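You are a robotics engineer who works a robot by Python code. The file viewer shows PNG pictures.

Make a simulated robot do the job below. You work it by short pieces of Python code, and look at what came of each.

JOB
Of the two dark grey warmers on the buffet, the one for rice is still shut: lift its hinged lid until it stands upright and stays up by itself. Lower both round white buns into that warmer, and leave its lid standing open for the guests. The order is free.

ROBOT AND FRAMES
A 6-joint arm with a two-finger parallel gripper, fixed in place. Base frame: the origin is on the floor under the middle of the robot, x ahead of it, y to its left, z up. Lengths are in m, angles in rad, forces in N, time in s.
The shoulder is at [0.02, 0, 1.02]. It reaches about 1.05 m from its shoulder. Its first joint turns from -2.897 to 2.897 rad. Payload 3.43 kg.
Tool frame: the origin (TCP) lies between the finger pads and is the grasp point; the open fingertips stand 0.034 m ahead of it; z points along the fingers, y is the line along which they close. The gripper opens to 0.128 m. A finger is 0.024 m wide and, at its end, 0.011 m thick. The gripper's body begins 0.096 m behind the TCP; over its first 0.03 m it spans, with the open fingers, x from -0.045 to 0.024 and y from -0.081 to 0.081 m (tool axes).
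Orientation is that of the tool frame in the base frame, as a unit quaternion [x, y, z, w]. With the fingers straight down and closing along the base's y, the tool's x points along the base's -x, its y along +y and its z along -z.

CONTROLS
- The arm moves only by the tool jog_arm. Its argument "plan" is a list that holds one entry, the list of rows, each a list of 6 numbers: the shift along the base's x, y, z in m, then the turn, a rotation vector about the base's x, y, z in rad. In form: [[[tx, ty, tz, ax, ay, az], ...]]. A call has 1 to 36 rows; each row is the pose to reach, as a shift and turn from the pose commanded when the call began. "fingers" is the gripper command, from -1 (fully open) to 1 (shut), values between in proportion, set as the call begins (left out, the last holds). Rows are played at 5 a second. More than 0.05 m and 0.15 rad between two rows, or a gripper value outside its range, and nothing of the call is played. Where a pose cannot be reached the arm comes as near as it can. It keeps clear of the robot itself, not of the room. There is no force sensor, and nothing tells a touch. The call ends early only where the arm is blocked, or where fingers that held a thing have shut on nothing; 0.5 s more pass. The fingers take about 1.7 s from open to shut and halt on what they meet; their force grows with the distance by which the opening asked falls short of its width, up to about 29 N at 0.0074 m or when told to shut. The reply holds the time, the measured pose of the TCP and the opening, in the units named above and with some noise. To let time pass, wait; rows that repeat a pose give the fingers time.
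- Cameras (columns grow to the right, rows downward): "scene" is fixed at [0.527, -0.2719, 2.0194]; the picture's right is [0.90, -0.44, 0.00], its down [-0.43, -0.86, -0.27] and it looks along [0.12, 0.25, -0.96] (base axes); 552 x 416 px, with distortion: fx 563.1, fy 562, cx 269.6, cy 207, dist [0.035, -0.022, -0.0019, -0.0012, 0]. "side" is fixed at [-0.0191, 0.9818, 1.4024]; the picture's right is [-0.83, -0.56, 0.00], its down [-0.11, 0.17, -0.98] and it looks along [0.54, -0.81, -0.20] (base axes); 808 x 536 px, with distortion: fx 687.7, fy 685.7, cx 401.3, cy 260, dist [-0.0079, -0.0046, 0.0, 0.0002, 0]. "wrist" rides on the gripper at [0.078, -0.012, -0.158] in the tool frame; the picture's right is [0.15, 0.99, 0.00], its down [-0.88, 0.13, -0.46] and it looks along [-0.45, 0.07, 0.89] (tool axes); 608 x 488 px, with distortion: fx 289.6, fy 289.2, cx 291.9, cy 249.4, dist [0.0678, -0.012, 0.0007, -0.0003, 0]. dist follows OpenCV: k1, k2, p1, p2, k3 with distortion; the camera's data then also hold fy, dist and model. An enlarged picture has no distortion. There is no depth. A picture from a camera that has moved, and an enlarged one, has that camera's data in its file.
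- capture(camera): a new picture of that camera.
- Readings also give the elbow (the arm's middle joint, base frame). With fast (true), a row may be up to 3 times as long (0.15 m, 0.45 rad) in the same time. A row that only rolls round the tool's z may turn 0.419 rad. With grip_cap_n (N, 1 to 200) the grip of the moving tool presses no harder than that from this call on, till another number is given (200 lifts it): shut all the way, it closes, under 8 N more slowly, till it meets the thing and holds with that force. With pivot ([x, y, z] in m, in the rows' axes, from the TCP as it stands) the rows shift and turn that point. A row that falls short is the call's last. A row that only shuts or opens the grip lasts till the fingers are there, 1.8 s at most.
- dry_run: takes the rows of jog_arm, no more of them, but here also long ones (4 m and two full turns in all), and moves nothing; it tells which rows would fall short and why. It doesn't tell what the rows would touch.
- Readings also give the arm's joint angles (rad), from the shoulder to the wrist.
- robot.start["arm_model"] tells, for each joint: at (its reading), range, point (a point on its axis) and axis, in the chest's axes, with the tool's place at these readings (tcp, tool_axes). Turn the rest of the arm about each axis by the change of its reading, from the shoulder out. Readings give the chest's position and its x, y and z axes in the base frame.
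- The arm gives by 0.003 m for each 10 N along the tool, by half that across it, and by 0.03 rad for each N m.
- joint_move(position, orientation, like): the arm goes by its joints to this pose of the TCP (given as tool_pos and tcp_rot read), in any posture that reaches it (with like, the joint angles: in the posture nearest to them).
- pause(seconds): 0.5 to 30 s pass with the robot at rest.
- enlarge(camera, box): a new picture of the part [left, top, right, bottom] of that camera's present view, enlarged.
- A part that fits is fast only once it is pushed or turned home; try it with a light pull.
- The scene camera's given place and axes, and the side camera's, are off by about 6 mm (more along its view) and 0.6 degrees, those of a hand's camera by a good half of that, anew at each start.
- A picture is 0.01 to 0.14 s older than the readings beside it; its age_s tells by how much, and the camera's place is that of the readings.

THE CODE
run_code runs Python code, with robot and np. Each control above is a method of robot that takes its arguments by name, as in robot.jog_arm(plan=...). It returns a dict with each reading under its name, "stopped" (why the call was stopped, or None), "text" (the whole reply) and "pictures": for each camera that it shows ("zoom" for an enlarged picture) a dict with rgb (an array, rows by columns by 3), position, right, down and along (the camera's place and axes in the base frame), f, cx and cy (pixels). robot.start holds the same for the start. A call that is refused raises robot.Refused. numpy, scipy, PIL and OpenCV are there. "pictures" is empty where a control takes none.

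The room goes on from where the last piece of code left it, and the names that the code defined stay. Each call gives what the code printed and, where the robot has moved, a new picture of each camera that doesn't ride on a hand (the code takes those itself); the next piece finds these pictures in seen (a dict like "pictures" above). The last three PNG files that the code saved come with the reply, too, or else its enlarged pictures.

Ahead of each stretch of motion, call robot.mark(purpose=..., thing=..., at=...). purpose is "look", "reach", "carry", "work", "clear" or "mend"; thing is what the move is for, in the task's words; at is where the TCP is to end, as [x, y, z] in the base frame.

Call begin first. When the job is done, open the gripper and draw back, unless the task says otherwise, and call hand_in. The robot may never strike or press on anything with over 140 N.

Request:
begin()

```text
The code runs in /workdir/runs/start0.
time: 0.0
tool_pos: [0.3348, -0.0217, 1.2826]
tcp_rot: [0.0, 1.0, 0.001, 0.0]
grip_width: 0.1282
joint angles: [0.068, -0.276, 0.0, 1.642, 0.0, 1.773, -0.068]
elbow: [-0.0519, 0.0029, 1.4107]
chest position: [0.0003, -0.0005, 1.0197]
chest axes: [[1.0, 0.0, -0.0001], [0.0, 1.0, 0.0], [0.0001, 0.0, 1.0]]
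at 0 s; pictures: scene, side
```

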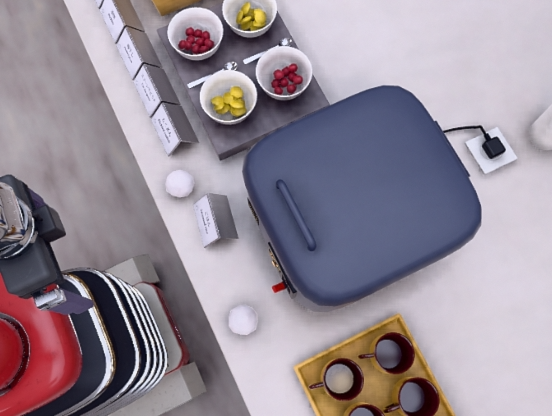

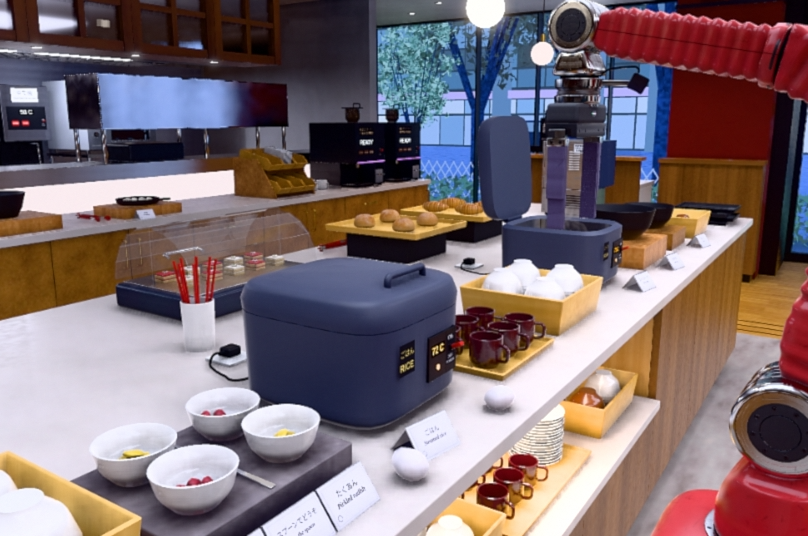

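```python
print(robot.start.keys())
print(robot.start['text'])
print(robot.start['arm_model'])
for k,v in robot.start['pictures'].items():
    print(k,{a:b for a,b in v.items() if a!='rgb'})
from PIL import Image
r=robot.capture(camera='wrist')
print(r['text'])
w0=r['pictures']['wrist']
print({a:b for a,b in w0.items() if a!='rgb'})
Image.fromarray(w0['rgb']).save('w0.png')
z1=robot.enlarge(camera='scene',box=[150,70,500,350])['pictures']['zoom']
Image.fromarray(z1['rgb']).save('z1.png')
z2=robot.enlarge(camera='side',box=[220,230,540,500])['pictures']['zoom']
Image.fromarray(z2['rgb']).save('z2.png')
for v in (z1,z2): print(v['rgb'].shape,{a:b for a,b in v.items() if a!='rgb'})
```

```text
dict_keys(['stopped', 'text', 'time', 'tool_pos', 'tcp_rot', 'grip_width', 'joint angles', 'elbow', 'chest position', 'chest axes', 'pictures', 'arm_model'])
time: 0.0
tool_pos: [0.3348, -0.0217, 1.2826]
tcp_rot: [0.0, 1.0, 0.001, 0.0]
grip_width: 0.1282
joint angles: [0.068, -0.276, 0.0, 1.642, 0.0, 1.773, -0.068]
elbow: [-0.0519, 0.0029, 1.4107]
chest position: [0.0003, -0.0005, 1.0197]
chest axes: [[1.0, 0.0, -0.0001], [0.0, 1.0, 0.0], [0.0001, 0.0, 1.0]]
{'at': [0.06877, -0.27541, 0.0, 1.64305, 0.00035, 1.7736, -0.06894], 'range': [[-2.86234, 2.86234], [-1.46608, 2.05949], [0.0, 0.0], [0.03491, 2.56563], [-2.86234, 2.86234], [-2.00713, 2.00713], [-3.00197, 3.00197]], 'point': [[0.0199, 0.0, -0.1735], [0.0199, 0.0, 0.0015], [-0.0126, 0.0022, 0.1165], [-0.0498, 0.0048, 0.3957], [0.0677, -0.0033, 0.4609], [0.3345, -0.0217, 0.516], [0.3346, -0.0217, 0.446]], 'axis': [[0.0001, 0.0, -1.0], [0.0688, 0.9976, 0.0], [0.0, 0.0, 0.0], [0.0688, 0.9976, 0.0], [0.9771, -0.0673, 0.2018], [0.0687, 0.9976, 0.0004], [0.0004, 0.0003, -1.0]], 'slides': [False, False, False, False, False, False, False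], 'tcp': [0.3347, -0.0216, 0.265], 'tool_axes': [[-1.0, -0.0001, -0.0004], [-0.0001, 1.0, 0.0003], [0.0004, 0.0003, -1.0]]}
scene {'position': array([ 0.527 , -0.2719,  2.0194]), 'right': array([ 0.8956, -0.4448,  0.    ]), 'down': array([-0.4278, -0.8612, -0.2744]), 'along': array([ 0.1221,  0.2458, -0.9616]), 'f': 563.1, 'cx': 269.6, 'cy': 207.0, 'fy': 562.0, 'dist': array([ 0.035 , -0.022 , -0.0019, -0.0012,  0.    ]), 'model': 'radial', 'age_s': 0.034}
wrist {'position': array([ 0.2588, -0.0325,  1.4396]), 'right': array([-1.452e-01,  9.894e-01,  6.000e-04]), 'down': array([0.8809, 0.1291, 0.4553]), 'along': array([ 0.4505,  0.0665, -0.8903]), 'f': 289.6, 'cx': 291.9, 'cy': 249.4, 'fy': 289.2, 'dist': array([ 0.0678, -0.012 ,  0.0007, -0.0003,  0.    ]), 'model': 'radial', 'age_s': 0.034}
side {'position': array([-0.0191,  0.9818,  1.4024]), 'right': array([-0.8315, -0.5556,  0.    ]), 'down': array([-0.1113,  0.1666, -0.9797]), 'along': array([ 0.5443, -0.8146, -0.2004]), 'f': 687.7, 'cx': 401.3, 'cy': 260.0, 'fy': 685.7, 'dist': array([-0.0079, -0.0046,  0.    ,  0.0002,  0.    ]), 'model': 'radial', 'age_s': 0.032}
taken
{'position': array([ 0.2588, -0.0325,  1.4396]), 'right': array([-1.452e-01,  9.894e-01,  6.000e-04]), 'down': array([0.8809, 0.1291, 0.4553]), 'along': array([ 0.4505,  0.0665, -0.8903]), 'f': 289.6, 'cx': 291.9, 'cy': 249.4, 'fy': 289.2, 'dist': array([ 0.0678, -0.012 ,  0.0007, -0.0003,  0.    ]), 'model': 'radial', 'age_s': 0.034}
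(417, 552, 3) {'position': array([ 0.527 , -0.2719,  2.0194]), 'right': array([ 0.8956, -0.4448,  0.    ]), 'down': array([-0.4278, -0.8612, -0.2744]), 'along': array([ 0.1221,  0.2458, -0.9616]), 'f': 838.9, 'cx': 193.8, 'cy': 203.8, 'age_s': 0.034}
(539, 808, 3) {'position': array([-0.0191,  0.9818,  1.4024]), 'right': array([-0.8315, -0.5556,  0.    ]), 'down': array([-0.1113,  0.1666, -0.9797]), 'along': array([ 0.5443, -0.8146, -0.2004]), 'f': 1366.1, 'cx': 446.4, 'cy': 59.6, 'age_s': 0.032}
at 0 s; pictures: w0.png, z1.png, z2.png
```

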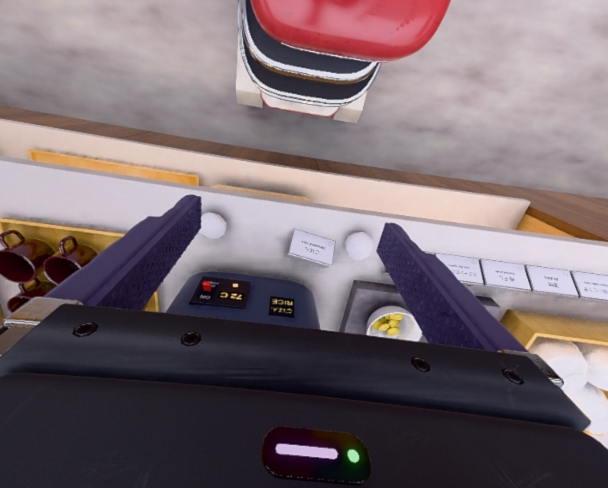

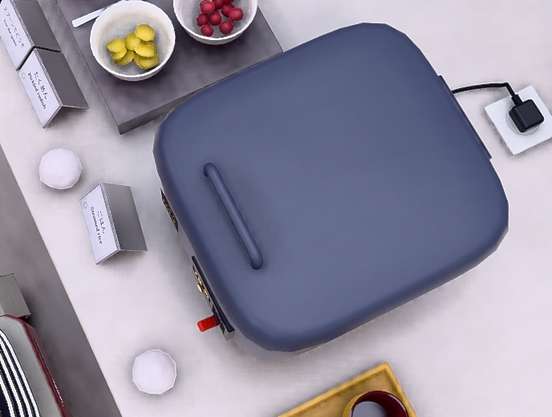

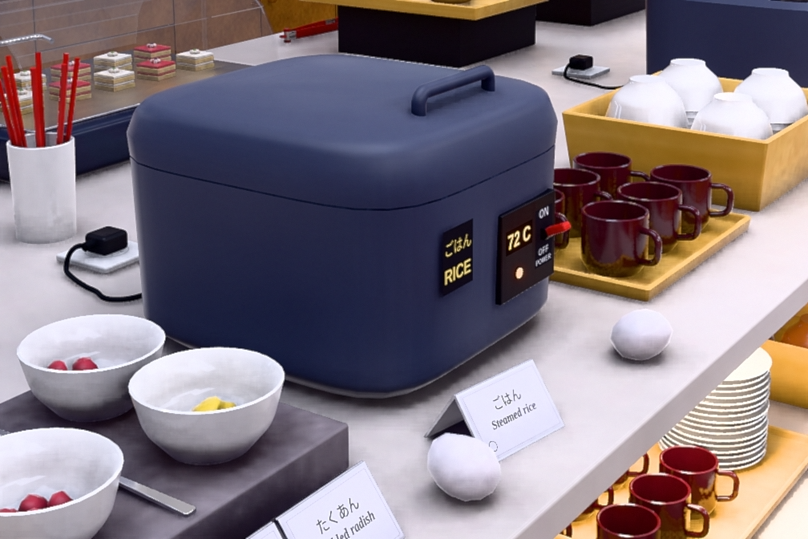

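```python
import cv2
from scipy.spatial.transform import Rotation as Rot
def ray(c,u,v):
    f=c['f'];fy=c.get('fy',f)
    if 'dist' in c:
        K=np.array([[f,0,c['cx']],[0,fy,c['cy']],[0,0,1]])
        x,y=cv2.undistortPoints(np.array([[[u,v]]],float),K,np.array(c['dist'])).ravel()
    else:
        x=(u-c['cx'])/f;y=(v-c['cy'])/fy
    d=np.array(c['along'])+x*np.array(c['right'])+y*np.array(c['down'])
    return np.array(c['position']),d/np.linalg.norm(d)
def proj(c,P):
    P=np.atleast_2d(P)-c['position']
    Q=np.stack([P@c['right'],P@c['down'],P@c['along']],1)
    f=c['f'];fy=c.get('fy',f)
    K=np.array([[f,0,c['cx']],[0,fy,c['cy']],[0,0,1]])
    return cv2.projectPoints(Q,np.zeros(3),np.zeros(3),K,np.array(c.get('dist',np.zeros(5)),float))[0].reshape(-1,2)
def tri(*obs):
    A=np.zeros((3,3));b=np.zeros(3);R=[ray(*o) for o in obs]
    for o,d in R:
        M=np.eye(3)-np.outer(d,d);A+=M;b+=M@o
    p=np.linalg.solve(A,b)
    return p,[np.linalg.norm(np.cross(p-o,d)) for o,d in R]
def atz(c,u,v,z):
    o,d=ray(c,u,v);return o+d*(z-o[2])/d[2]
def zoom(cam,box,name):
    z=robot.enlarge(camera=cam,box=box)['pictures']['zoom']
    Image.fromarray(z['rgb']).save(name);return z
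np.set_printoptions(precision=4,suppress=True)
z3=zoom('scene',[240,165,360,265],'z3.png')
z4=zoom('side',[350,240,470,320],'z4.png')
z5=zoom('side',[440,100,660,300],'z5.png')
```

```text
at 0 s; pictures: z3.png, z4.png, z5.png
```

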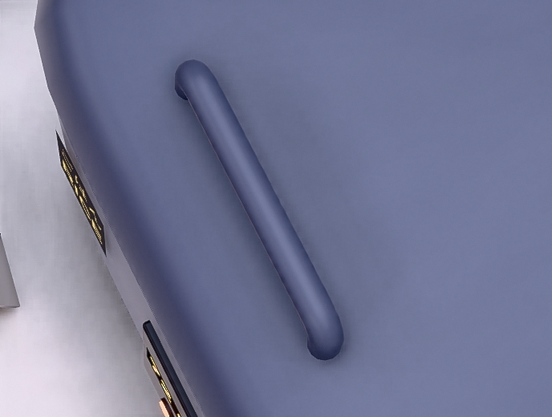

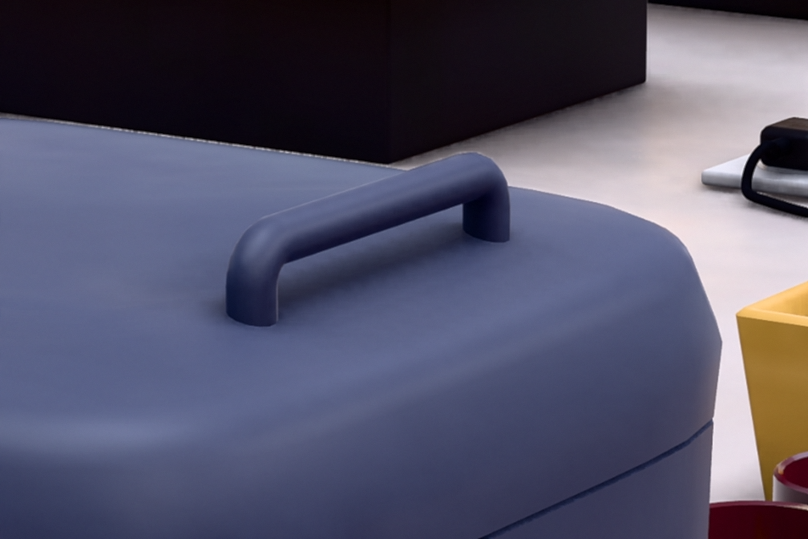

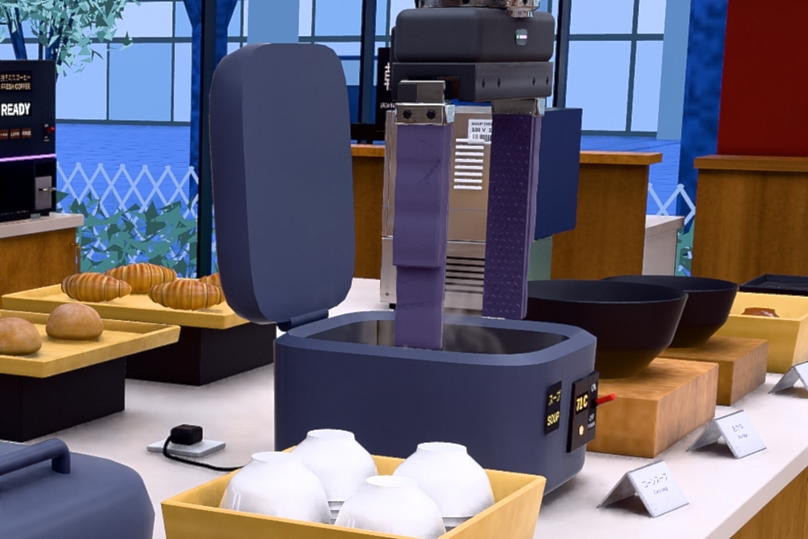

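```python
S=robot.start['pictures']['scene'];D=robot.start['pictures']['side']
print('handle L corner',tri((z3,193,78),(z4,258,246)))
print('handle R corner',tri((z3,324,333),(z4,484,175)))
print('foot L',tri((z3,191,85),(z4,251,315)))
print('foot R',tri((z3,324,344),(z4,486,234)))
print('bun L',tri((z1,60,168),(z2,464,467)),tri((z1,60,168),(z2,464,467),(w0,359,245)))
print('bun R',tri((z1,154.5,371),(z2,641,334)),tri((z1,154.5,371),(z2,641,334),(w0,213,225)))
print('switch tip',tri((z1,200,326),(z2,568,226),(w0,207,285)))
z6=zoom('scene',[410,100,530,200],'z6.png')
z7=zoom('side',[380,370,530,490],'z7.png')
z8=zoom('scene',[150,160,290,345],'z8.png')
```

```text
handle L corner (array([ 0.6747, -0.0143,  1.1235]), [np.float64(0.0001339793830625479), np.float64(0.0001339793830624918)])
handle R corner (array([ 0.6743, -0.1299,  1.1224]), [np.float64(0.0009459417197927013), np.float64(0.0009459417197925164)])
foot L (array([ 0.6754, -0.0115,  1.1049]), [np.float64(0.00014064446989772996), np.float64(0.00014064446989791598)])
foot R (array([ 0.6748, -0.1313,  1.1046]), [np.float64(0.0005544499595660853), np.float64(0.0005544499595660212)])
bun L (array([0.5214, 0.1531, 0.8733]), [np.float64(0.0029323006678840247), np.float64(0.002932300667884109)]) (array([0.5192, 0.1536, 0.8718]), [np.float64(0.005015691249805616), np.float64(0.0020210120117906713), np.float64(0.00452560220460012)])
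bun R (array([ 0.5202, -0.1652,  0.8727]), [np.float64(0.001165033130509249), np.float64(0.001165033130509172)]) (array([ 0.518 , -0.1641,  0.8711]), [np.float64(0.003201870496992556), np.float64(0.0021899028040719836), np.float64(0.004389987331311889)])
switch tip (array([ 0.5948, -0.149 ,  0.9731]), [np.float64(0.0016213034855990073), np.float64(0.0016700544449227781), np.float64(0.0015494676198660987)])
at 0 s; pictures: z6.png, z7.png, z8.png
```

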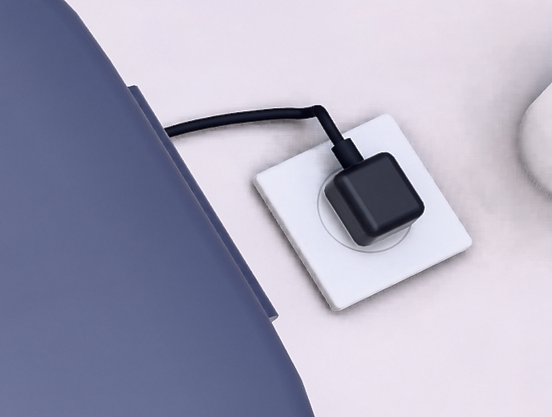

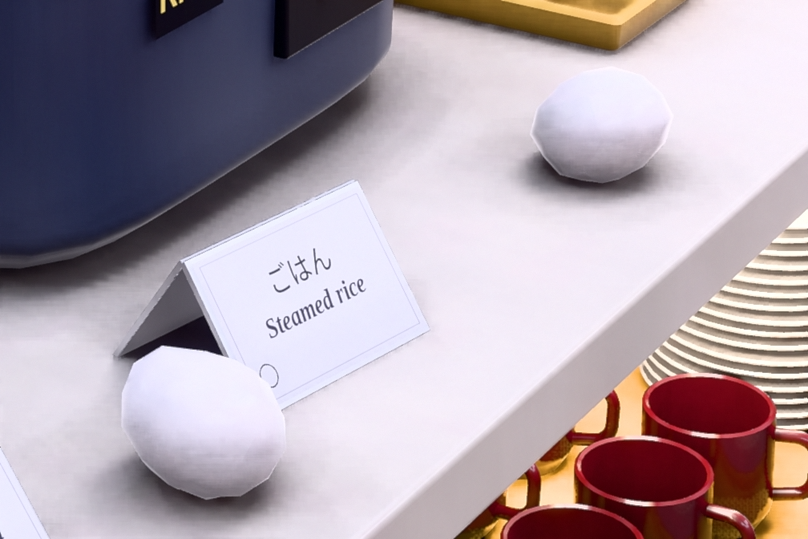

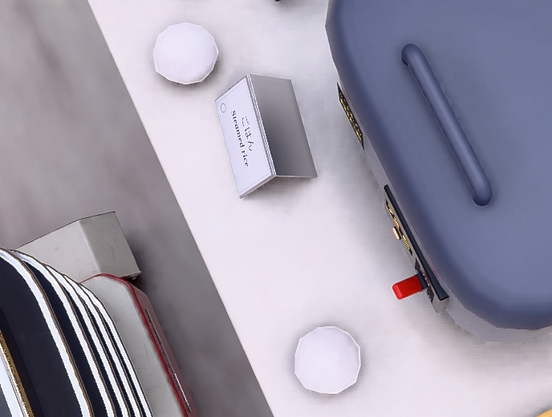

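```python
print('card top R',tri((z8,275,176),(z7,355,181)))
print('card top L',tri((z8,248,74),(z7,181,260)))
print('card front R',tri((z8,241,198),(z7,430,329)))
print('card back L',tri((z8,291,80),(z7,115,356)))
print('panel top L',tri((z8,385,186),(z2,501,216)))
for z in (1.04,1.05,1.06):
    print(z,'hinge ends',atz(z6,136,86,z),atz(z6,278,317,z))
za=zoom('side',[225,255,345,345],'za.png')
zb=zoom('side',[470,190,560,250],'zb.png')
zc=zoom('side',[360,270,490,400],'zc.png')
```

```text
card top R (array([ 0.5479, -0.0002,  0.9003]), [np.float64(0.001144172123935779), np.float64(0.0011441721239358988)])
card top L (array([0.5659, 0.0978, 0.9009]), [np.float64(0.0017008250937382088), np.float64(0.0017008250937381563)])
card front R (array([0.5106, 0.0065, 0.8507]), [np.float64(0.00199498541102409), np.float64(0.0019949854110242323)])
card back L (array([0.6018, 0.0905, 0.8494]), [np.float64(0.002436805706217221), np.float64(0.002436805706217264)])
panel top L (array([ 0.6238, -0.072 ,  0.9996]), [np.float64(0.00062695897185393), np.float64(0.0006269589718539712)])
1.04 hinge ends [ 1.008  -0.0096  1.04  ] [ 1.0068 -0.1325  1.04  ]
1.05 hinge ends [ 1.0031 -0.0122  1.05  ] [ 1.0019 -0.1339  1.05  ]
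1.06 hinge ends [ 0.9982 -0.0149  1.06  ] [ 0.997  -0.1353  1.06  ]
at 0 s; pictures: za.png, zb.png, zc.png
```

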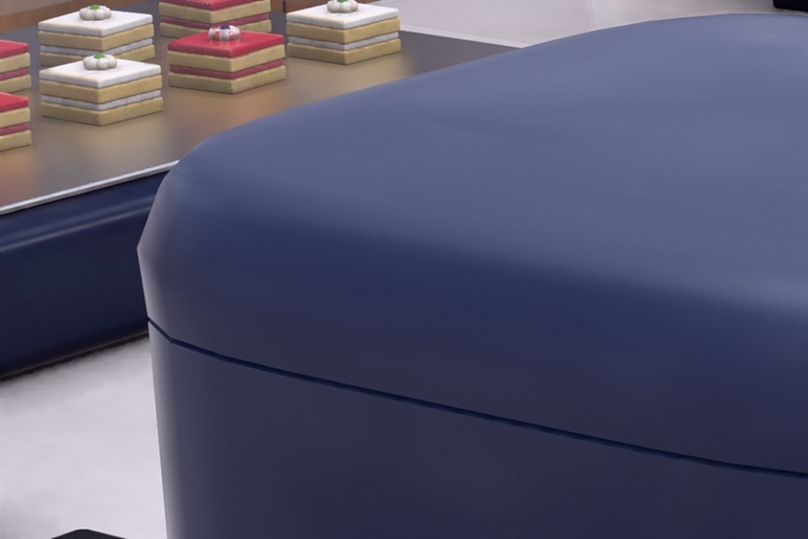

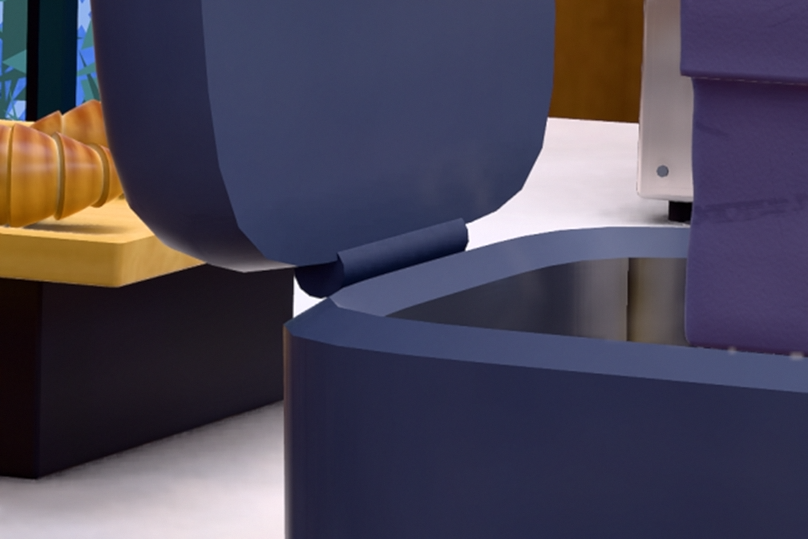

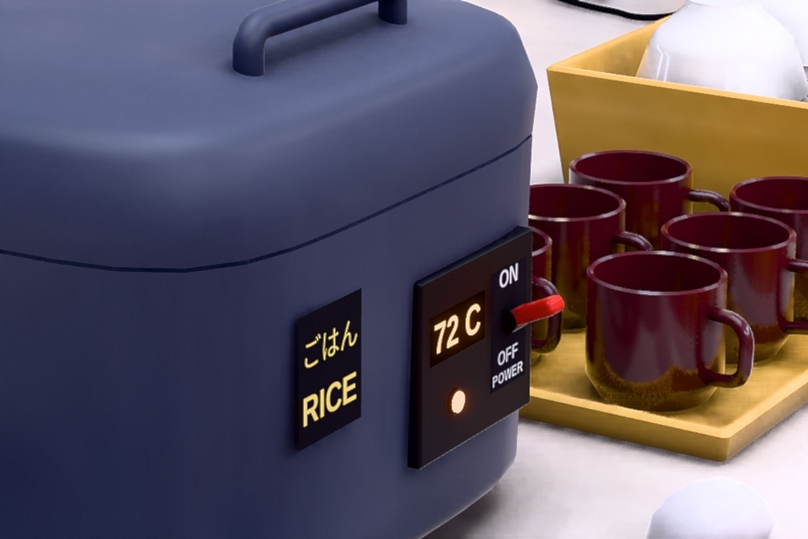

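```python
def atx(c,u,v,x):
    o,d=ray(c,u,v);return o+d*(x-o[0])/d[0]
def aty(c,u,v,y):
    o,d=ray(c,u,v);return o+d*(y-o[1])/d[1]
print('label',tri((z3,57,131),(zc,298,320)),tri((z3,104,226),(zc,361,289)))
seam=[(za,149,319),(za,172,340),(za,300,373),(za,500,419),(za,700,460),(za,800,474),(zc,100,268),(zc,180,271),(zc,250,261),(zc,300,246),(zc,400,204),(zc,500,156),(zc,531,136)]
for z in (1.03,1.04,1.05):
    print(z);print(np.array([atz(*s,z) for s in seam])[:,:2].T)
out=[(153,148),(161,119),(185,97),(230,73),(280,51),(330,30),(361,22),(387,24),(408,37),(425,58),(460,110),(491,160),(503,186),(509,212),(507,236),(493,255),(465,275),(400,309),(330,341),(290,351),(262,349),(237,332),(215,296),(180,230),(158,176)]
for z in (1.07,1.08):
    print(z);print(np.array([atz(z1,*s,z) for s in out])[:,:2].T)
# soup warmer
for z in (1.04,1.045,1.05):
    print('soup hinge',z,atz(zb,319,273,z),atz(zb,447,237,z))
print('soup hinge x=.99',atx(zb,319,273,.99),atx(zb,447,237,.99))
```

```text
label (array([0.6266, 0.023 , 1.0088]), [np.float64(0.000761421695677225), np.float64(0.0007614216956773079)]) (array([ 0.6262, -0.0262,  1.0092]), [np.float64(0.0006706035374363886), np.float64(0.000670603537436217)])
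1.03
[[ 0.9881  0.9626  0.8998  0.8124  0.7343  0.701   0.6993  0.6684  0.6517
   0.6458  0.6435  0.6463  0.6521]
 [ 0.0499  0.0639  0.0684  0.0706  0.0688  0.063   0.065   0.0494  0.0214
  -0.0085 -0.0876 -0.1845 -0.2256]]
1.04
[[ 0.9611  0.9363  0.8752  0.79    0.7141  0.6817  0.68    0.65    0.6337
   0.6279  0.6257  0.6285  0.6341]
 [ 0.0749  0.0885  0.0929  0.0951  0.0933  0.0877  0.0896  0.0744  0.0472
   0.0181 -0.0588 -0.1532 -0.1931]]
1.05
[[ 0.934   0.9099  0.8505  0.7677  0.6939  0.6624  0.6607  0.6315  0.6156
   0.6101  0.6079  0.6106  0.616 ]
 [ 0.1     0.1132  0.1175  0.1195  0.1178  0.1123  0.1142  0.0994  0.073
   0.0447 -0.0301 -0.1219 -0.1607]]
1.07
[[ 0.6347  0.6595  0.6983  0.762   0.8312  0.9007  0.9409  0.9687  0.9832
   0.9875  0.9901  0.9898  0.9852  0.9744  0.9568  0.9301  0.8888  0.8021
   0.7133  0.6678  0.6407  0.6243  0.6205  0.619   0.6247]
 [ 0.0549  0.0842  0.097   0.101   0.0999  0.0975  0.0899  0.073   0.0457
   0.0116 -0.067  -0.1384 -0.1724 -0.2027 -0.2263 -0.2383 -0.244  -0.2448
  -0.241  -0.2308 -0.2149 -0.1855 -0.138  -0.0505  0.0205]]
1.08
[[ 0.6335  0.6581  0.6965  0.7595  0.8279  0.8968  0.9366  0.9641  0.9784
   0.9826  0.9853  0.9849  0.9804  0.9697  0.9522  0.9259  0.885   0.7992
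   0.7114  0.6663  0.6395  0.6233  0.6196  0.618   0.6237]
 [ 0.0515  0.0804  0.0932  0.0971  0.0959  0.0936  0.0861  0.0693  0.0424
   0.0086 -0.0691 -0.1398 -0.1735 -0.2035 -0.2268 -0.2387 -0.2443 -0.245
  -0.2413 -0.2313 -0.2155 -0.1864 -0.1394 -0.0529  0.0174]]
soup hinge 1.04 [ 1.0512 -1.3072  1.04  ] [ 1.0519 -1.4352  1.04  ]
soup hinge 1.045 [ 1.0364 -1.2756  1.045 ] [ 1.0371 -1.4018  1.045 ]
soup hinge 1.05 [ 1.0216 -1.244   1.05  ] [ 1.0224 -1.3685  1.05  ]
soup hinge x=.99 [ 0.99   -1.1764  1.0607] [ 0.99   -1.2955  1.0609]
at 0 s; pictures: none, as the robot has not moved
```

```python
AM=robot.start['arm_model'];CH=np.array([0,0,1.0197])
def fk(q):
    R=np.eye(3);t=np.zeros(3)
    for i in range(7):
        a=np.array(AM['axis'][i]);p=np.array(AM['point'][i])
        if np.linalg.norm(a)<.5: continue
        Ri=Rot.from_rotvec(a/np.linalg.norm(a)*(q[i]-AM['at'][i])).as_matrix()
        t=t+R@(p-Ri@p);R=R@Ri
    return R@np.array(AM['tcp'])+t+CH, Rot.from_matrix(R@np.array(AM['tool_axes']).T)
from scipy.optimize import least_squares
IDX=[0,1,3,4,5,6]
def ik(p,R,q0):
    def f(x):
        q=np.zeros(7);q[IDX]=x;pp,RR=fk(q)
        return np.r_[pp-p,0.3*(RR*R.inv()).as_rotvec(),1e-3*(x-np.array(q0)[IDX])]
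    lo=np.array(AM['range'])[IDX,0];hi=np.array(AM['range'])[IDX,1]
    s=least_squares(f,np.clip(np.array(q0)[IDX],lo+1e-4,hi-1e-4),bounds=(lo,hi))
    q=np.zeros(7);q[IDX]=s.x;return q,np.linalg.norm(s.fun[:6])
def Rp(beta):
    b=np.radians(beta);z=np.array([np.cos(b),0,-np.sin(b)]);x=np.array([0,-1.,0]);y=np.cross(z,x)
    return Rot.from_matrix(np.c_[x,y,z])
HG=np.array([0.987,0,1.052])
def lid(p,a): return HG+Rot.from_rotvec([0,np.radians(a),0]).apply(np.array(p)-HG)
q0=np.array(robot.start['joint angles'])
for a in (0,20,30,40,50,60,85):
    H=lid([0.6745,-0.072,1.123],a)
    print(a,H,[(th,round(ik(H-0.026*Rp(90+a-th).apply([0,0,1]),Rp(90+a-th),q0)[1],3)) for th in (0,45,90)])
# soup lid angle
for uv in ((247,255),(243,180),(241,95)): print(aty(z5,*uv,-1.30+0.168))
for uv in ((355,260),(352,170),(347,85)): print(aty(z5,*uv,-1.30-0.168))
print(ik(np.array([0.56,0,1.05]),Rp(12),q0))
# fingertips in the fixed cameras
P=np.array(robot.start['tool_pos']);R0=Rot.from_quat(robot.start['tcp_rot'])
def tips(P,R,w):
    return np.array([P+R.apply([sx*.012,sy*(w/2+t),.034]) for sy in(-1,1) for t,sx in((0,-1),(0,1),(.011,1),(.011,-1))])
def draw(c,pts,name,col=(0,255,0)):
    im=np.ascontiguousarray(c['rgb']).copy()
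    for u,v in proj(c,pts): cv2.circle(im,(int(round(u)),int(round(v))),2,col,-1)
    Image.fromarray(im).save(name)
zt=robot.enlarge(camera='side',box=[520,170,620,245])['pictures']['zoom']
draw(zt,tips(P,R0,.128),'a.png');draw(w0,tips(P,R0,.128),'b.png')
```

```text
0 [ 0.6745 -0.072   1.123 ] [(0, np.float64(0.0)), (45, np.float64(0.0)), (90, np.float64(0.0))]
20 [ 0.7176 -0.072   1.2256] [(0, np.float64(0.11)), (45, np.float64(0.0)), (90, np.float64(0.0))]
30 [ 0.7519 -0.072   1.2697] [(0, np.float64(0.186)), (45, np.float64(0.029)), (90, np.float64(0.0))]
40 [ 0.7932 -0.072   1.3073] [(0, np.float64(0.263)), (45, np.float64(0.108)), (90, np.float64(0.0))]
50 [ 0.8405 -0.072   1.337 ] [(0, np.float64(0.339)), (45, np.float64(0.187)), (90, np.float64(0.024))]
60 [ 0.8922 -0.072   1.3581] [(0, np.float64(0.413)), (45, np.float64(0.264)), (90, np.float64(0.102))]
85 [ 1.0305 -0.072   1.3695] [(0, np.float64(0.509)), (45, np.float64(0.443)), (90, np.float64(0.284))]
[ 1.0237 -1.132   1.1521]
[ 1.032  -1.132   1.2463]
[ 1.0378 -1.132   1.3517]
[ 1.0197 -1.468   1.1153]
[ 1.0293 -1.468   1.2417]
[ 1.0416 -1.468   1.3594]
(array([-0.    ,  0.0118,  0.    ,  2.5615, -0.0003, -0.793 , -1.5707]), np.float64(2.3183955118586863e-05))
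at 0 s; pictures: a.png, b.png
```

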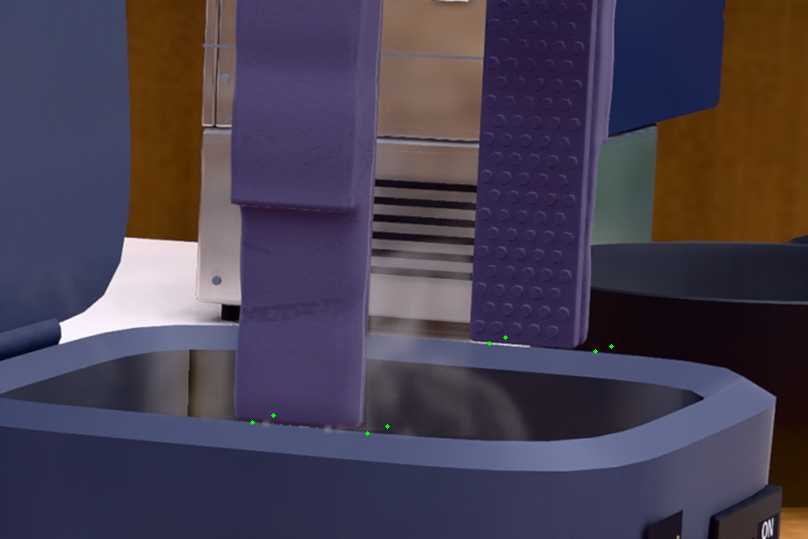

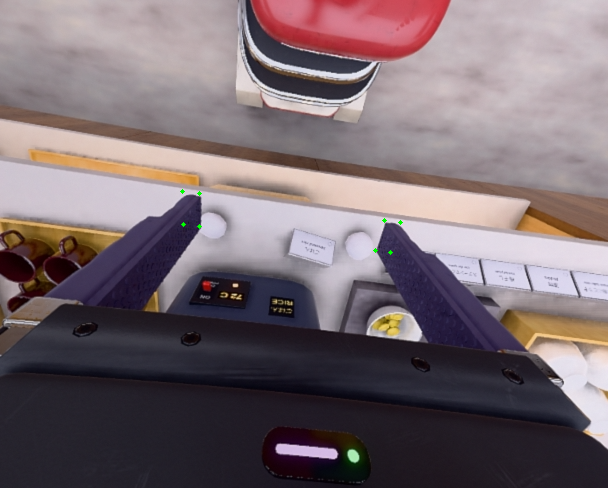

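```python
cmdP=np.array([0.3347,-0.0216,1.2826]);cmdR=Rot.from_quat([0,1,0,0])
rs=[robot.capture(camera='wrist') for _ in range(1)]
print(rs[0].keys())
def rows_of(poses):
    return [[*map(float,p-cmdP),*map(float,(R*cmdR.inv()).as_rotvec())] for p,R in poses]
def steps(poses):
    L=[(cmdP,cmdR)]+list(poses)
    return max(np.linalg.norm(b[0]-a[0]) for a,b in zip(L,L[1:])),max((b[1]*a[1].inv()).magnitude() for a,b in zip(L,L[1:]))
def go(poses,**kw):
    global cmdP,cmdR,last
    r=robot.jog_arm(plan=[rows_of(poses)],**kw);last=r
    cmdP,cmdR=np.array(poses[-1][0]),poses[-1][1]
    print(r['text']);print('stopped',r['stopped'],'err',np.array(r['tool_pos'])-cmdP,(Rot.from_quat(r['tcp_rot'])*cmdR.inv()).as_rotvec())
    return r
def ease(n,a=.25):
    t=np.arange(1,n+1)/n;v=1/(1-a)
    return np.where(t<a,v*t*t/(2*a),np.where(t>1-a,1-v*(1-t)**2/(2*a),v*(t-a/2)))
W=0.03
# tool-frame points (tool y points down)
UO=np.array([0,-(W/2+.010),.034]);UI=np.array([0,-W/2,.034]);LI=np.array([0,W/2,.034]);LO=np.array([0,W/2+.010,.034])
Rpre=Rp(12);Ppre=np.array([0.607,0,1.061])-Rpre.apply(UO)
qp,e=ik(Ppre,Rpre,q0);print(Ppre,qp,e)
qs,_=ik(cmdP,cmdR,q0)
path=[fk(qs+(qp-qs)*s) for s in ease(19)];path[-1]=(Ppre,Rpre)
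print(steps(path))
print(np.array([np.r_[p,tips(p,R,.08)[:,0].max()] for p,R in path]))
print(robot.dry_run(plan=[rows_of(path)])['text'])
```

```text
dict_keys(['stopped', 'text', 'taken', 'pictures'])
[0.5685 0.     1.0436] [-0.1145  0.0355  0.      2.5325 -2.8623  0.7884  1.3977] 0.02949082977806647
(np.float64(0.0580632758073148), 0.2044722827633014)
[[ 0.3359 -0.0265  1.2794  0.3485]
 [ 0.3393 -0.0411  1.2704  0.3535]
 [ 0.3445 -0.0654  1.2575  0.361 ]
 [ 0.3514 -0.0987  1.2437  0.3703]
 [ 0.361  -0.1382  1.2331  0.382 ]
 [ 0.3739 -0.1746  1.2296  0.3967]
 [ 0.3913 -0.203   1.2318  0.416 ]
 [ 0.4138 -0.2215  1.2369  0.441 ]
 [ 0.4412 -0.2288  1.2418  0.4712]
 [ 0.472  -0.2243  1.2433  0.5054]
 [ 0.504  -0.2083  1.2385  0.5406]
 [ 0.5344 -0.1817  1.2253  0.5733]
 [ 0.56   -0.1464  1.2024  0.5996]
 [ 0.5776 -0.1046  1.1697  0.6158]
 [ 0.5843 -0.0621  1.1308  0.6217]
 [ 0.5817 -0.0283  1.0957  0.6229]
 [ 0.5753 -0.0046  1.0688  0.6189]
 [ 0.5696  0.0092  1.0521  0.6146]
 [ 0.5685  0.      1.0436  0.6124]]
would fall short: row 19 (row 19: joint 3, 4 at its end (1 is at the shoulder); short by 0.012 m and 0.105 rad; another posture of the arm reaches the last pose)
at 0 s; pictures: scene, side
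```

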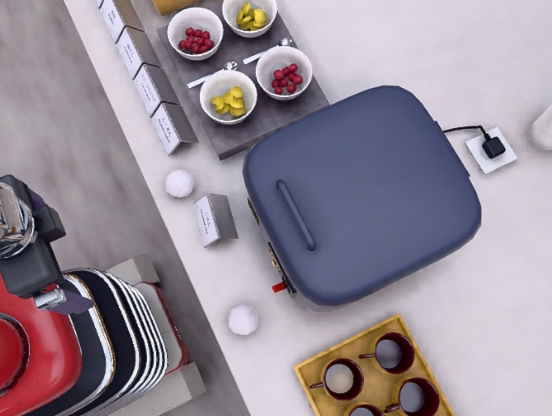

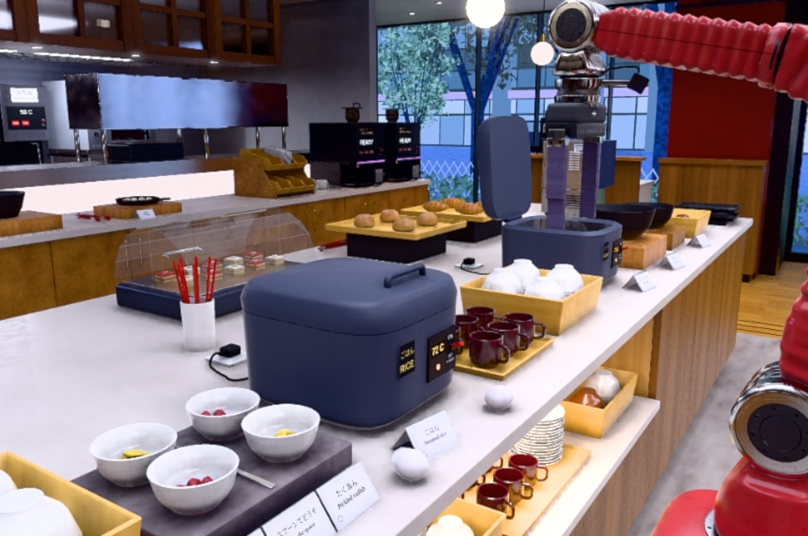

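```python
qp,e=ik(Ppre,Rpre,[0,0.02,0,2.5,0,-.79,-1.57]);print(Ppre,qp,e)
path=[fk(qs+(qp-qs)*s) for s in ease(19)];path[-1]=(Ppre,Rpre)
print(steps(path))
print(np.array([np.r_[p,tips(p,R,.03)[:,0].max()] for p,R in path]))
print(robot.dry_run(plan=[rows_of(path)]))
```

```text
[0.5685 0.     1.0436] [-0.0001  0.0481  0.      2.5436 -0.0002 -0.8114 -1.5708] 2.9913904323483537e-07
(np.float64(0.043372389102654035), 0.14567918135539185)
[[ 0.3392 -0.0217  1.2793  0.3519]
 [ 0.3526 -0.0222  1.2695  0.3671]
 [ 0.3742 -0.0227  1.2534  0.3919]
 [ 0.4031 -0.0232  1.2317  0.4249]
 [ 0.4374 -0.0234  1.2051  0.4641]
 [ 0.4705 -0.023   1.1786  0.5019]
 [ 0.4999 -0.0222  1.1541  0.5353]
 [ 0.5254 -0.021   1.1318  0.564 ]
 [ 0.5468 -0.0193  1.1118  0.588 ]
 [ 0.564  -0.0174  1.0941  0.607 ]
 [ 0.577  -0.0151  1.079   0.621 ]
 [ 0.5855 -0.0126  1.0665  0.6299]
 [ 0.5897 -0.0099  1.0567  0.6337]
 [ 0.5895 -0.0072  1.0496  0.6326]
 [ 0.5854 -0.0046  1.0453  0.6272]
 [ 0.5795 -0.0026  1.0436  0.62  ]
 [ 0.5739 -0.0011  1.0433  0.6134]
 [ 0.5699 -0.0003  1.0435  0.6088]
 [ 0.5685  0.      1.0436  0.6072]]
{'stopped': None, 'text': 'every row is in reach', 'every row is in reach': '', 'pictures': {}}
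at 0 s; pictures: scene, side
```

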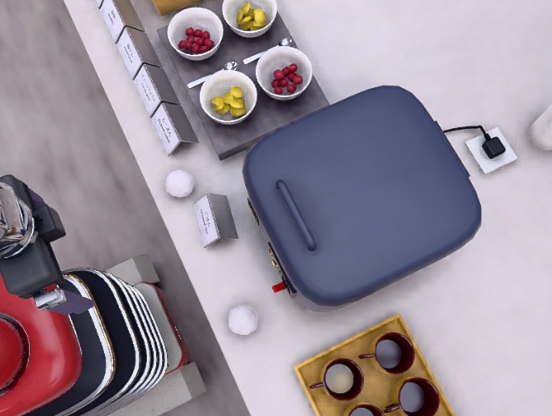

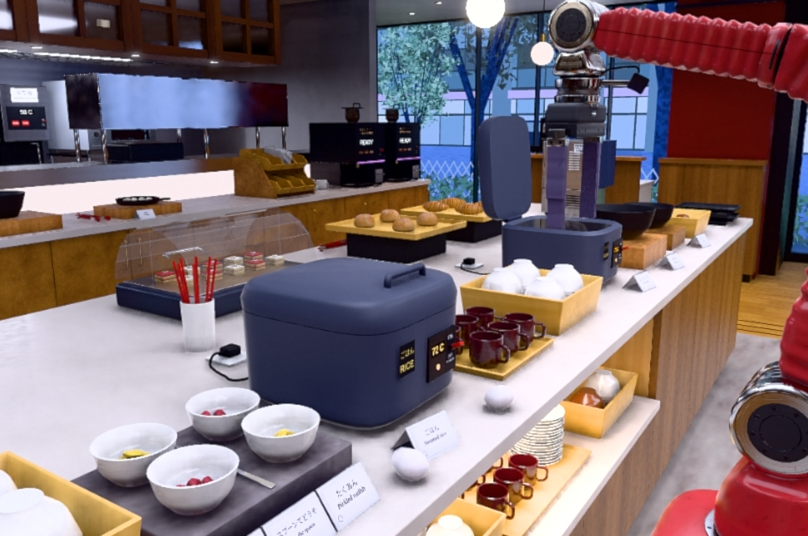

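```python
def Rarm(p,beta,roll):
    # tool axis in the arm's plane, pitched beta (deg) down; roll 0 = camera on the -y side, 90 = camera toward the robot/below
    yaw=np.arctan2(p[1],p[0]-0.02)
    return Rot.from_rotvec([0,0,yaw])*Rp(beta)*Rot.from_rotvec([0,0,np.radians(roll)])
r0=np.degrees((Rarm(cmdP,90,0).inv()*cmdR).as_rotvec());print(r0)
path=[]
for s in ease(19):
    p=cmdP+(Ppre-cmdP)*np.array([1-(1-s)**1.6,s,s])
    path.append((p,Rarm(p,90+(12-90)*s,r0[2]*(1-s))))
def chk(path,q):
    out=[]
    for p,R in path:
        q,e=ik(p,R,q);out.append(np.r_[p,q[IDX],e])
    print(np.round(np.array(out),3));print(steps(path));print(robot.dry_run(plan=[rows_of(path)])['text'])
np.set_printoptions(linewidth=160)
chk(path,qs)
```

```text
[-0.      0.     86.0736]
[[ 0.337 -0.021  1.281  0.067 -0.278  1.655  0.     1.754 -0.08   0.   ]
 [ 0.346 -0.021  1.276  0.064 -0.28   1.671  0.     1.71  -0.113  0.   ]
 [ 0.359 -0.02   1.267  0.059 -0.285  1.7    0.     1.636 -0.169  0.   ]
 [ 0.377 -0.019  1.254  0.053 -0.292  1.742  0.     1.53  -0.246  0.   ]
 [ 0.4   -0.018  1.239  0.046 -0.301  1.801  0.     1.39  -0.345  0.   ]
 [ 0.422 -0.016  1.222  0.04  -0.31   1.868  0.     1.237 -0.451  0.   ]
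 [ 0.444 -0.015  1.205  0.034 -0.317  1.939  0.     1.078 -0.556  0.   ]
 [ 0.464 -0.013  1.188  0.029 -0.321  2.011  0.     0.914 -0.662  0.   ]
 [ 0.483 -0.012  1.171  0.025 -0.32   2.085  0.     0.744 -0.767  0.   ]
 [ 0.5   -0.01   1.155  0.021 -0.312  2.158  0.     0.567 -0.873  0.   ]
 [ 0.516 -0.009  1.138  0.017 -0.296  2.231  0.     0.383 -0.978  0.   ]
 [ 0.53  -0.007  1.121  0.014 -0.268  2.3    0.001  0.191 -1.084  0.   ]
 [ 0.542 -0.005  1.104  0.011 -0.228  2.365 -0.03  -0.01  -1.159  0.   ]
 [ 0.553 -0.004  1.088  0.007 -0.173  2.424 -0.001 -0.22  -1.294  0.   ]
 [ 0.561 -0.003  1.072  0.005 -0.107  2.473 -0.    -0.426 -1.393  0.   ]
 [ 0.565 -0.001  1.06   0.003 -0.044  2.507 -0.    -0.592 -1.471  0.   ]
 [ 0.568 -0.001  1.051  0.001  0.006  2.528 -0.    -0.713 -1.526  0.   ]
 [ 0.568 -0.     1.045  0.     0.037  2.54  -0.    -0.787 -1.56   0.   ]
 [ 0.569  0.     1.044 -0.     0.048  2.544 -0.    -0.811 -1.571  0.   ]]
(np.float64(0.028207940264854875), 0.14681917946071346)
every row is in reach
at 0 s; pictures: scene, side
```

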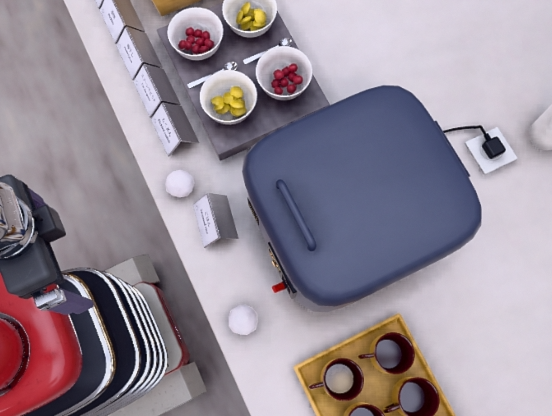

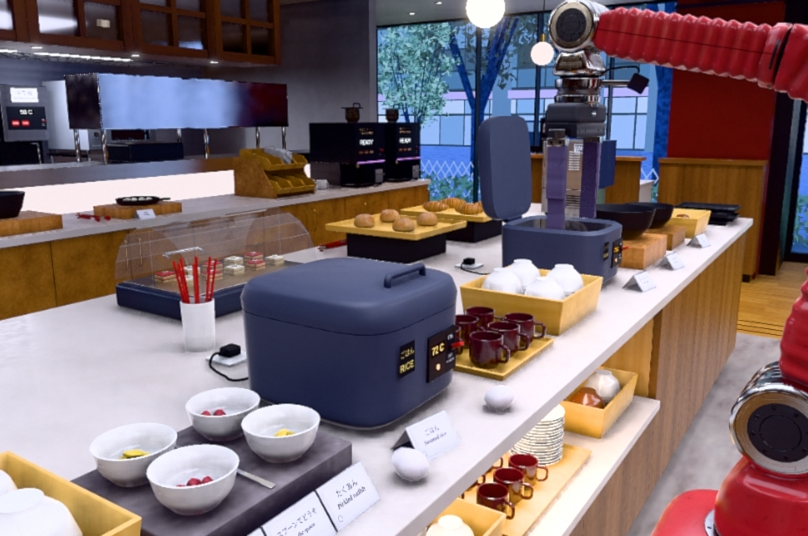

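```python
Ppre=np.array([0.605,0,1.061])-Rpre.apply(UO)
path=[]
for s in ease(19):
    p=cmdP+(Ppre-cmdP)*np.array([1-(1-s)**1.5,s,s])
    path.append((p,Rarm(p,90+(12-90)*s,r0[2]*(1-s))))
robot.mark(purpose='reach',thing='hinged lid of the rice warmer',at=[float(x) for x in Ppre])
r=go(path,fingers=1-2*W/0.128)
def meas(r): return np.array(r['tool_pos']),Rot.from_quat(r['tcp_rot']),r['grip_width']
w1=robot.capture(camera='wrist')['pictures']['wrist']
s1=robot.enlarge(camera='side',box=[370,275,490,355])['pictures']['zoom']
c1=robot.enlarge(camera='scene',box=[200,160,300,235])['pictures']['zoom']
T=tips(*meas(r))
draw(w1,T,'a.png');draw(s1,T,'b.png');draw(c1,T,'c.png')
```

```text
time: 4.9
tool_pos: [0.5673, 0.0007, 1.0438]
tcp_rot: [-0.548, 0.551, -0.445, 0.446]
grip_width: 0.0299
joint angles: [-0.002, 0.037, 0.0, 2.548, 0.003, -0.808, -1.571]
elbow: [0.0768, -0.0013, 1.4163]
joints allow a turn about the tool's z of: [4.538, -1.396]
chest position: [0.0004, -0.0005, 1.0197]
chest axes: [[1.0, 0.0, -0.0002], [0.0, 1.0, 0.0], [0.0002, 0.0, 1.0]]
stopped None err [0.0008 0.0007 0.0002] [ 0.0038 -0.0012 -0.0024]
at 5 s; pictures: scene, side, a.png, b.png, c.png
```

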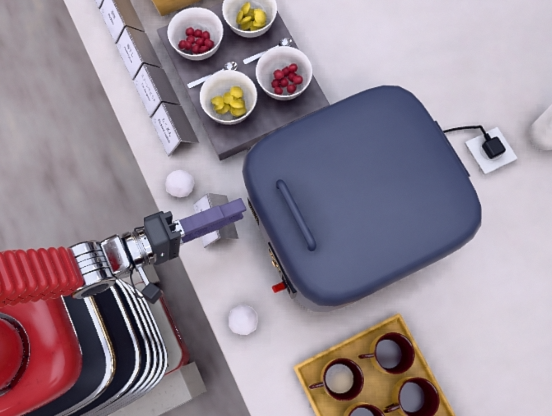

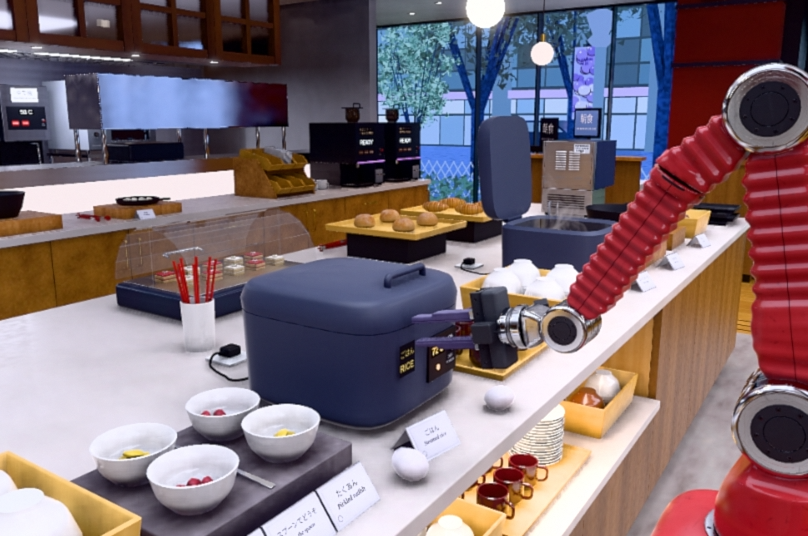

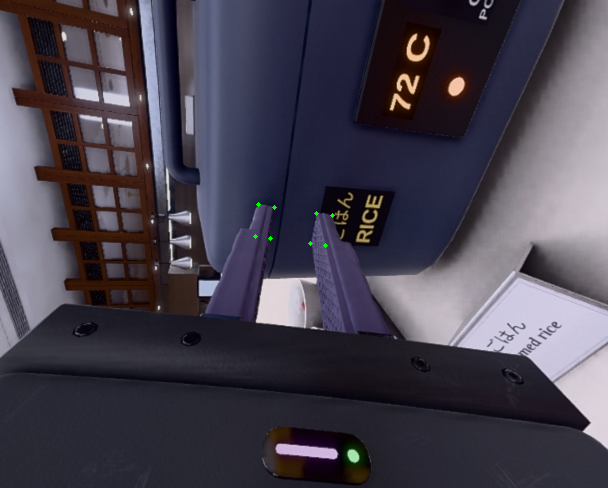

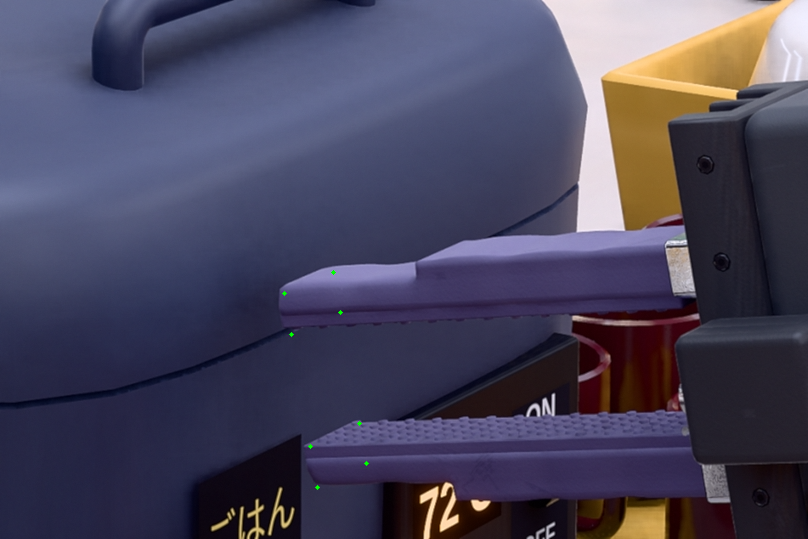

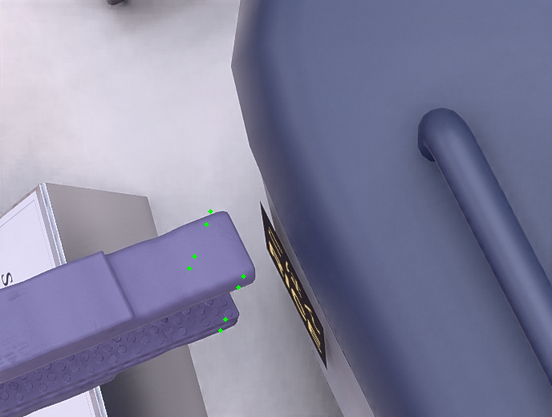

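```python
m1=meas(r)
wz1=zoom('wrist',[220,150,410,290],'a.png')
wz2=zoom('wrist',[330,0,608,360],'b.png')
print(proj(s1,T),proj(c1,T),proj(wz1,T),proj(zt,tips(P,R0,.128)),sep='\n')
s2=zoom('side',[385,330,465,390],'c.png')
```

```text
[[290.8869 334.1342]
 [340.2965 312.3732]
 [333.3183 271.7214]
 [283.7585 292.8355]
 [310.2102 446.0853]
 [359.2136 422.5754]
 [366.1544 463.0092]
 [317.2997 487.1591]]
[[205.7308 223.5455]
 [237.6014 287.4961]
 [242.5551 275.6042]
 [210.3344 211.078 ]
 [193.6696 256.2098]
 [224.6255 318.6458]
 [220.0235 329.6932]
 [189.3912 267.7967]]
[[159.2823 299.2517]
 [171.8175 198.5382]
 [120.6301 191.2761]
 [110.6826 292.7039]
 [289.7424 316.8285]
 [309.1314 218.0191]
 [358.9888 225.0925]
 [337.1428 323.2148]]
[[488.701  342.9151]
 [594.6452 351.369 ]
 [610.6568 345.645 ]
 [505.3807 337.3269]
 [272.5169 415.3425]
 [386.8387 425.6577]
 [366.9015 432.7851]
 [251.8046 422.2817]]
at 5 s; pictures: a.png, b.png, c.png
```

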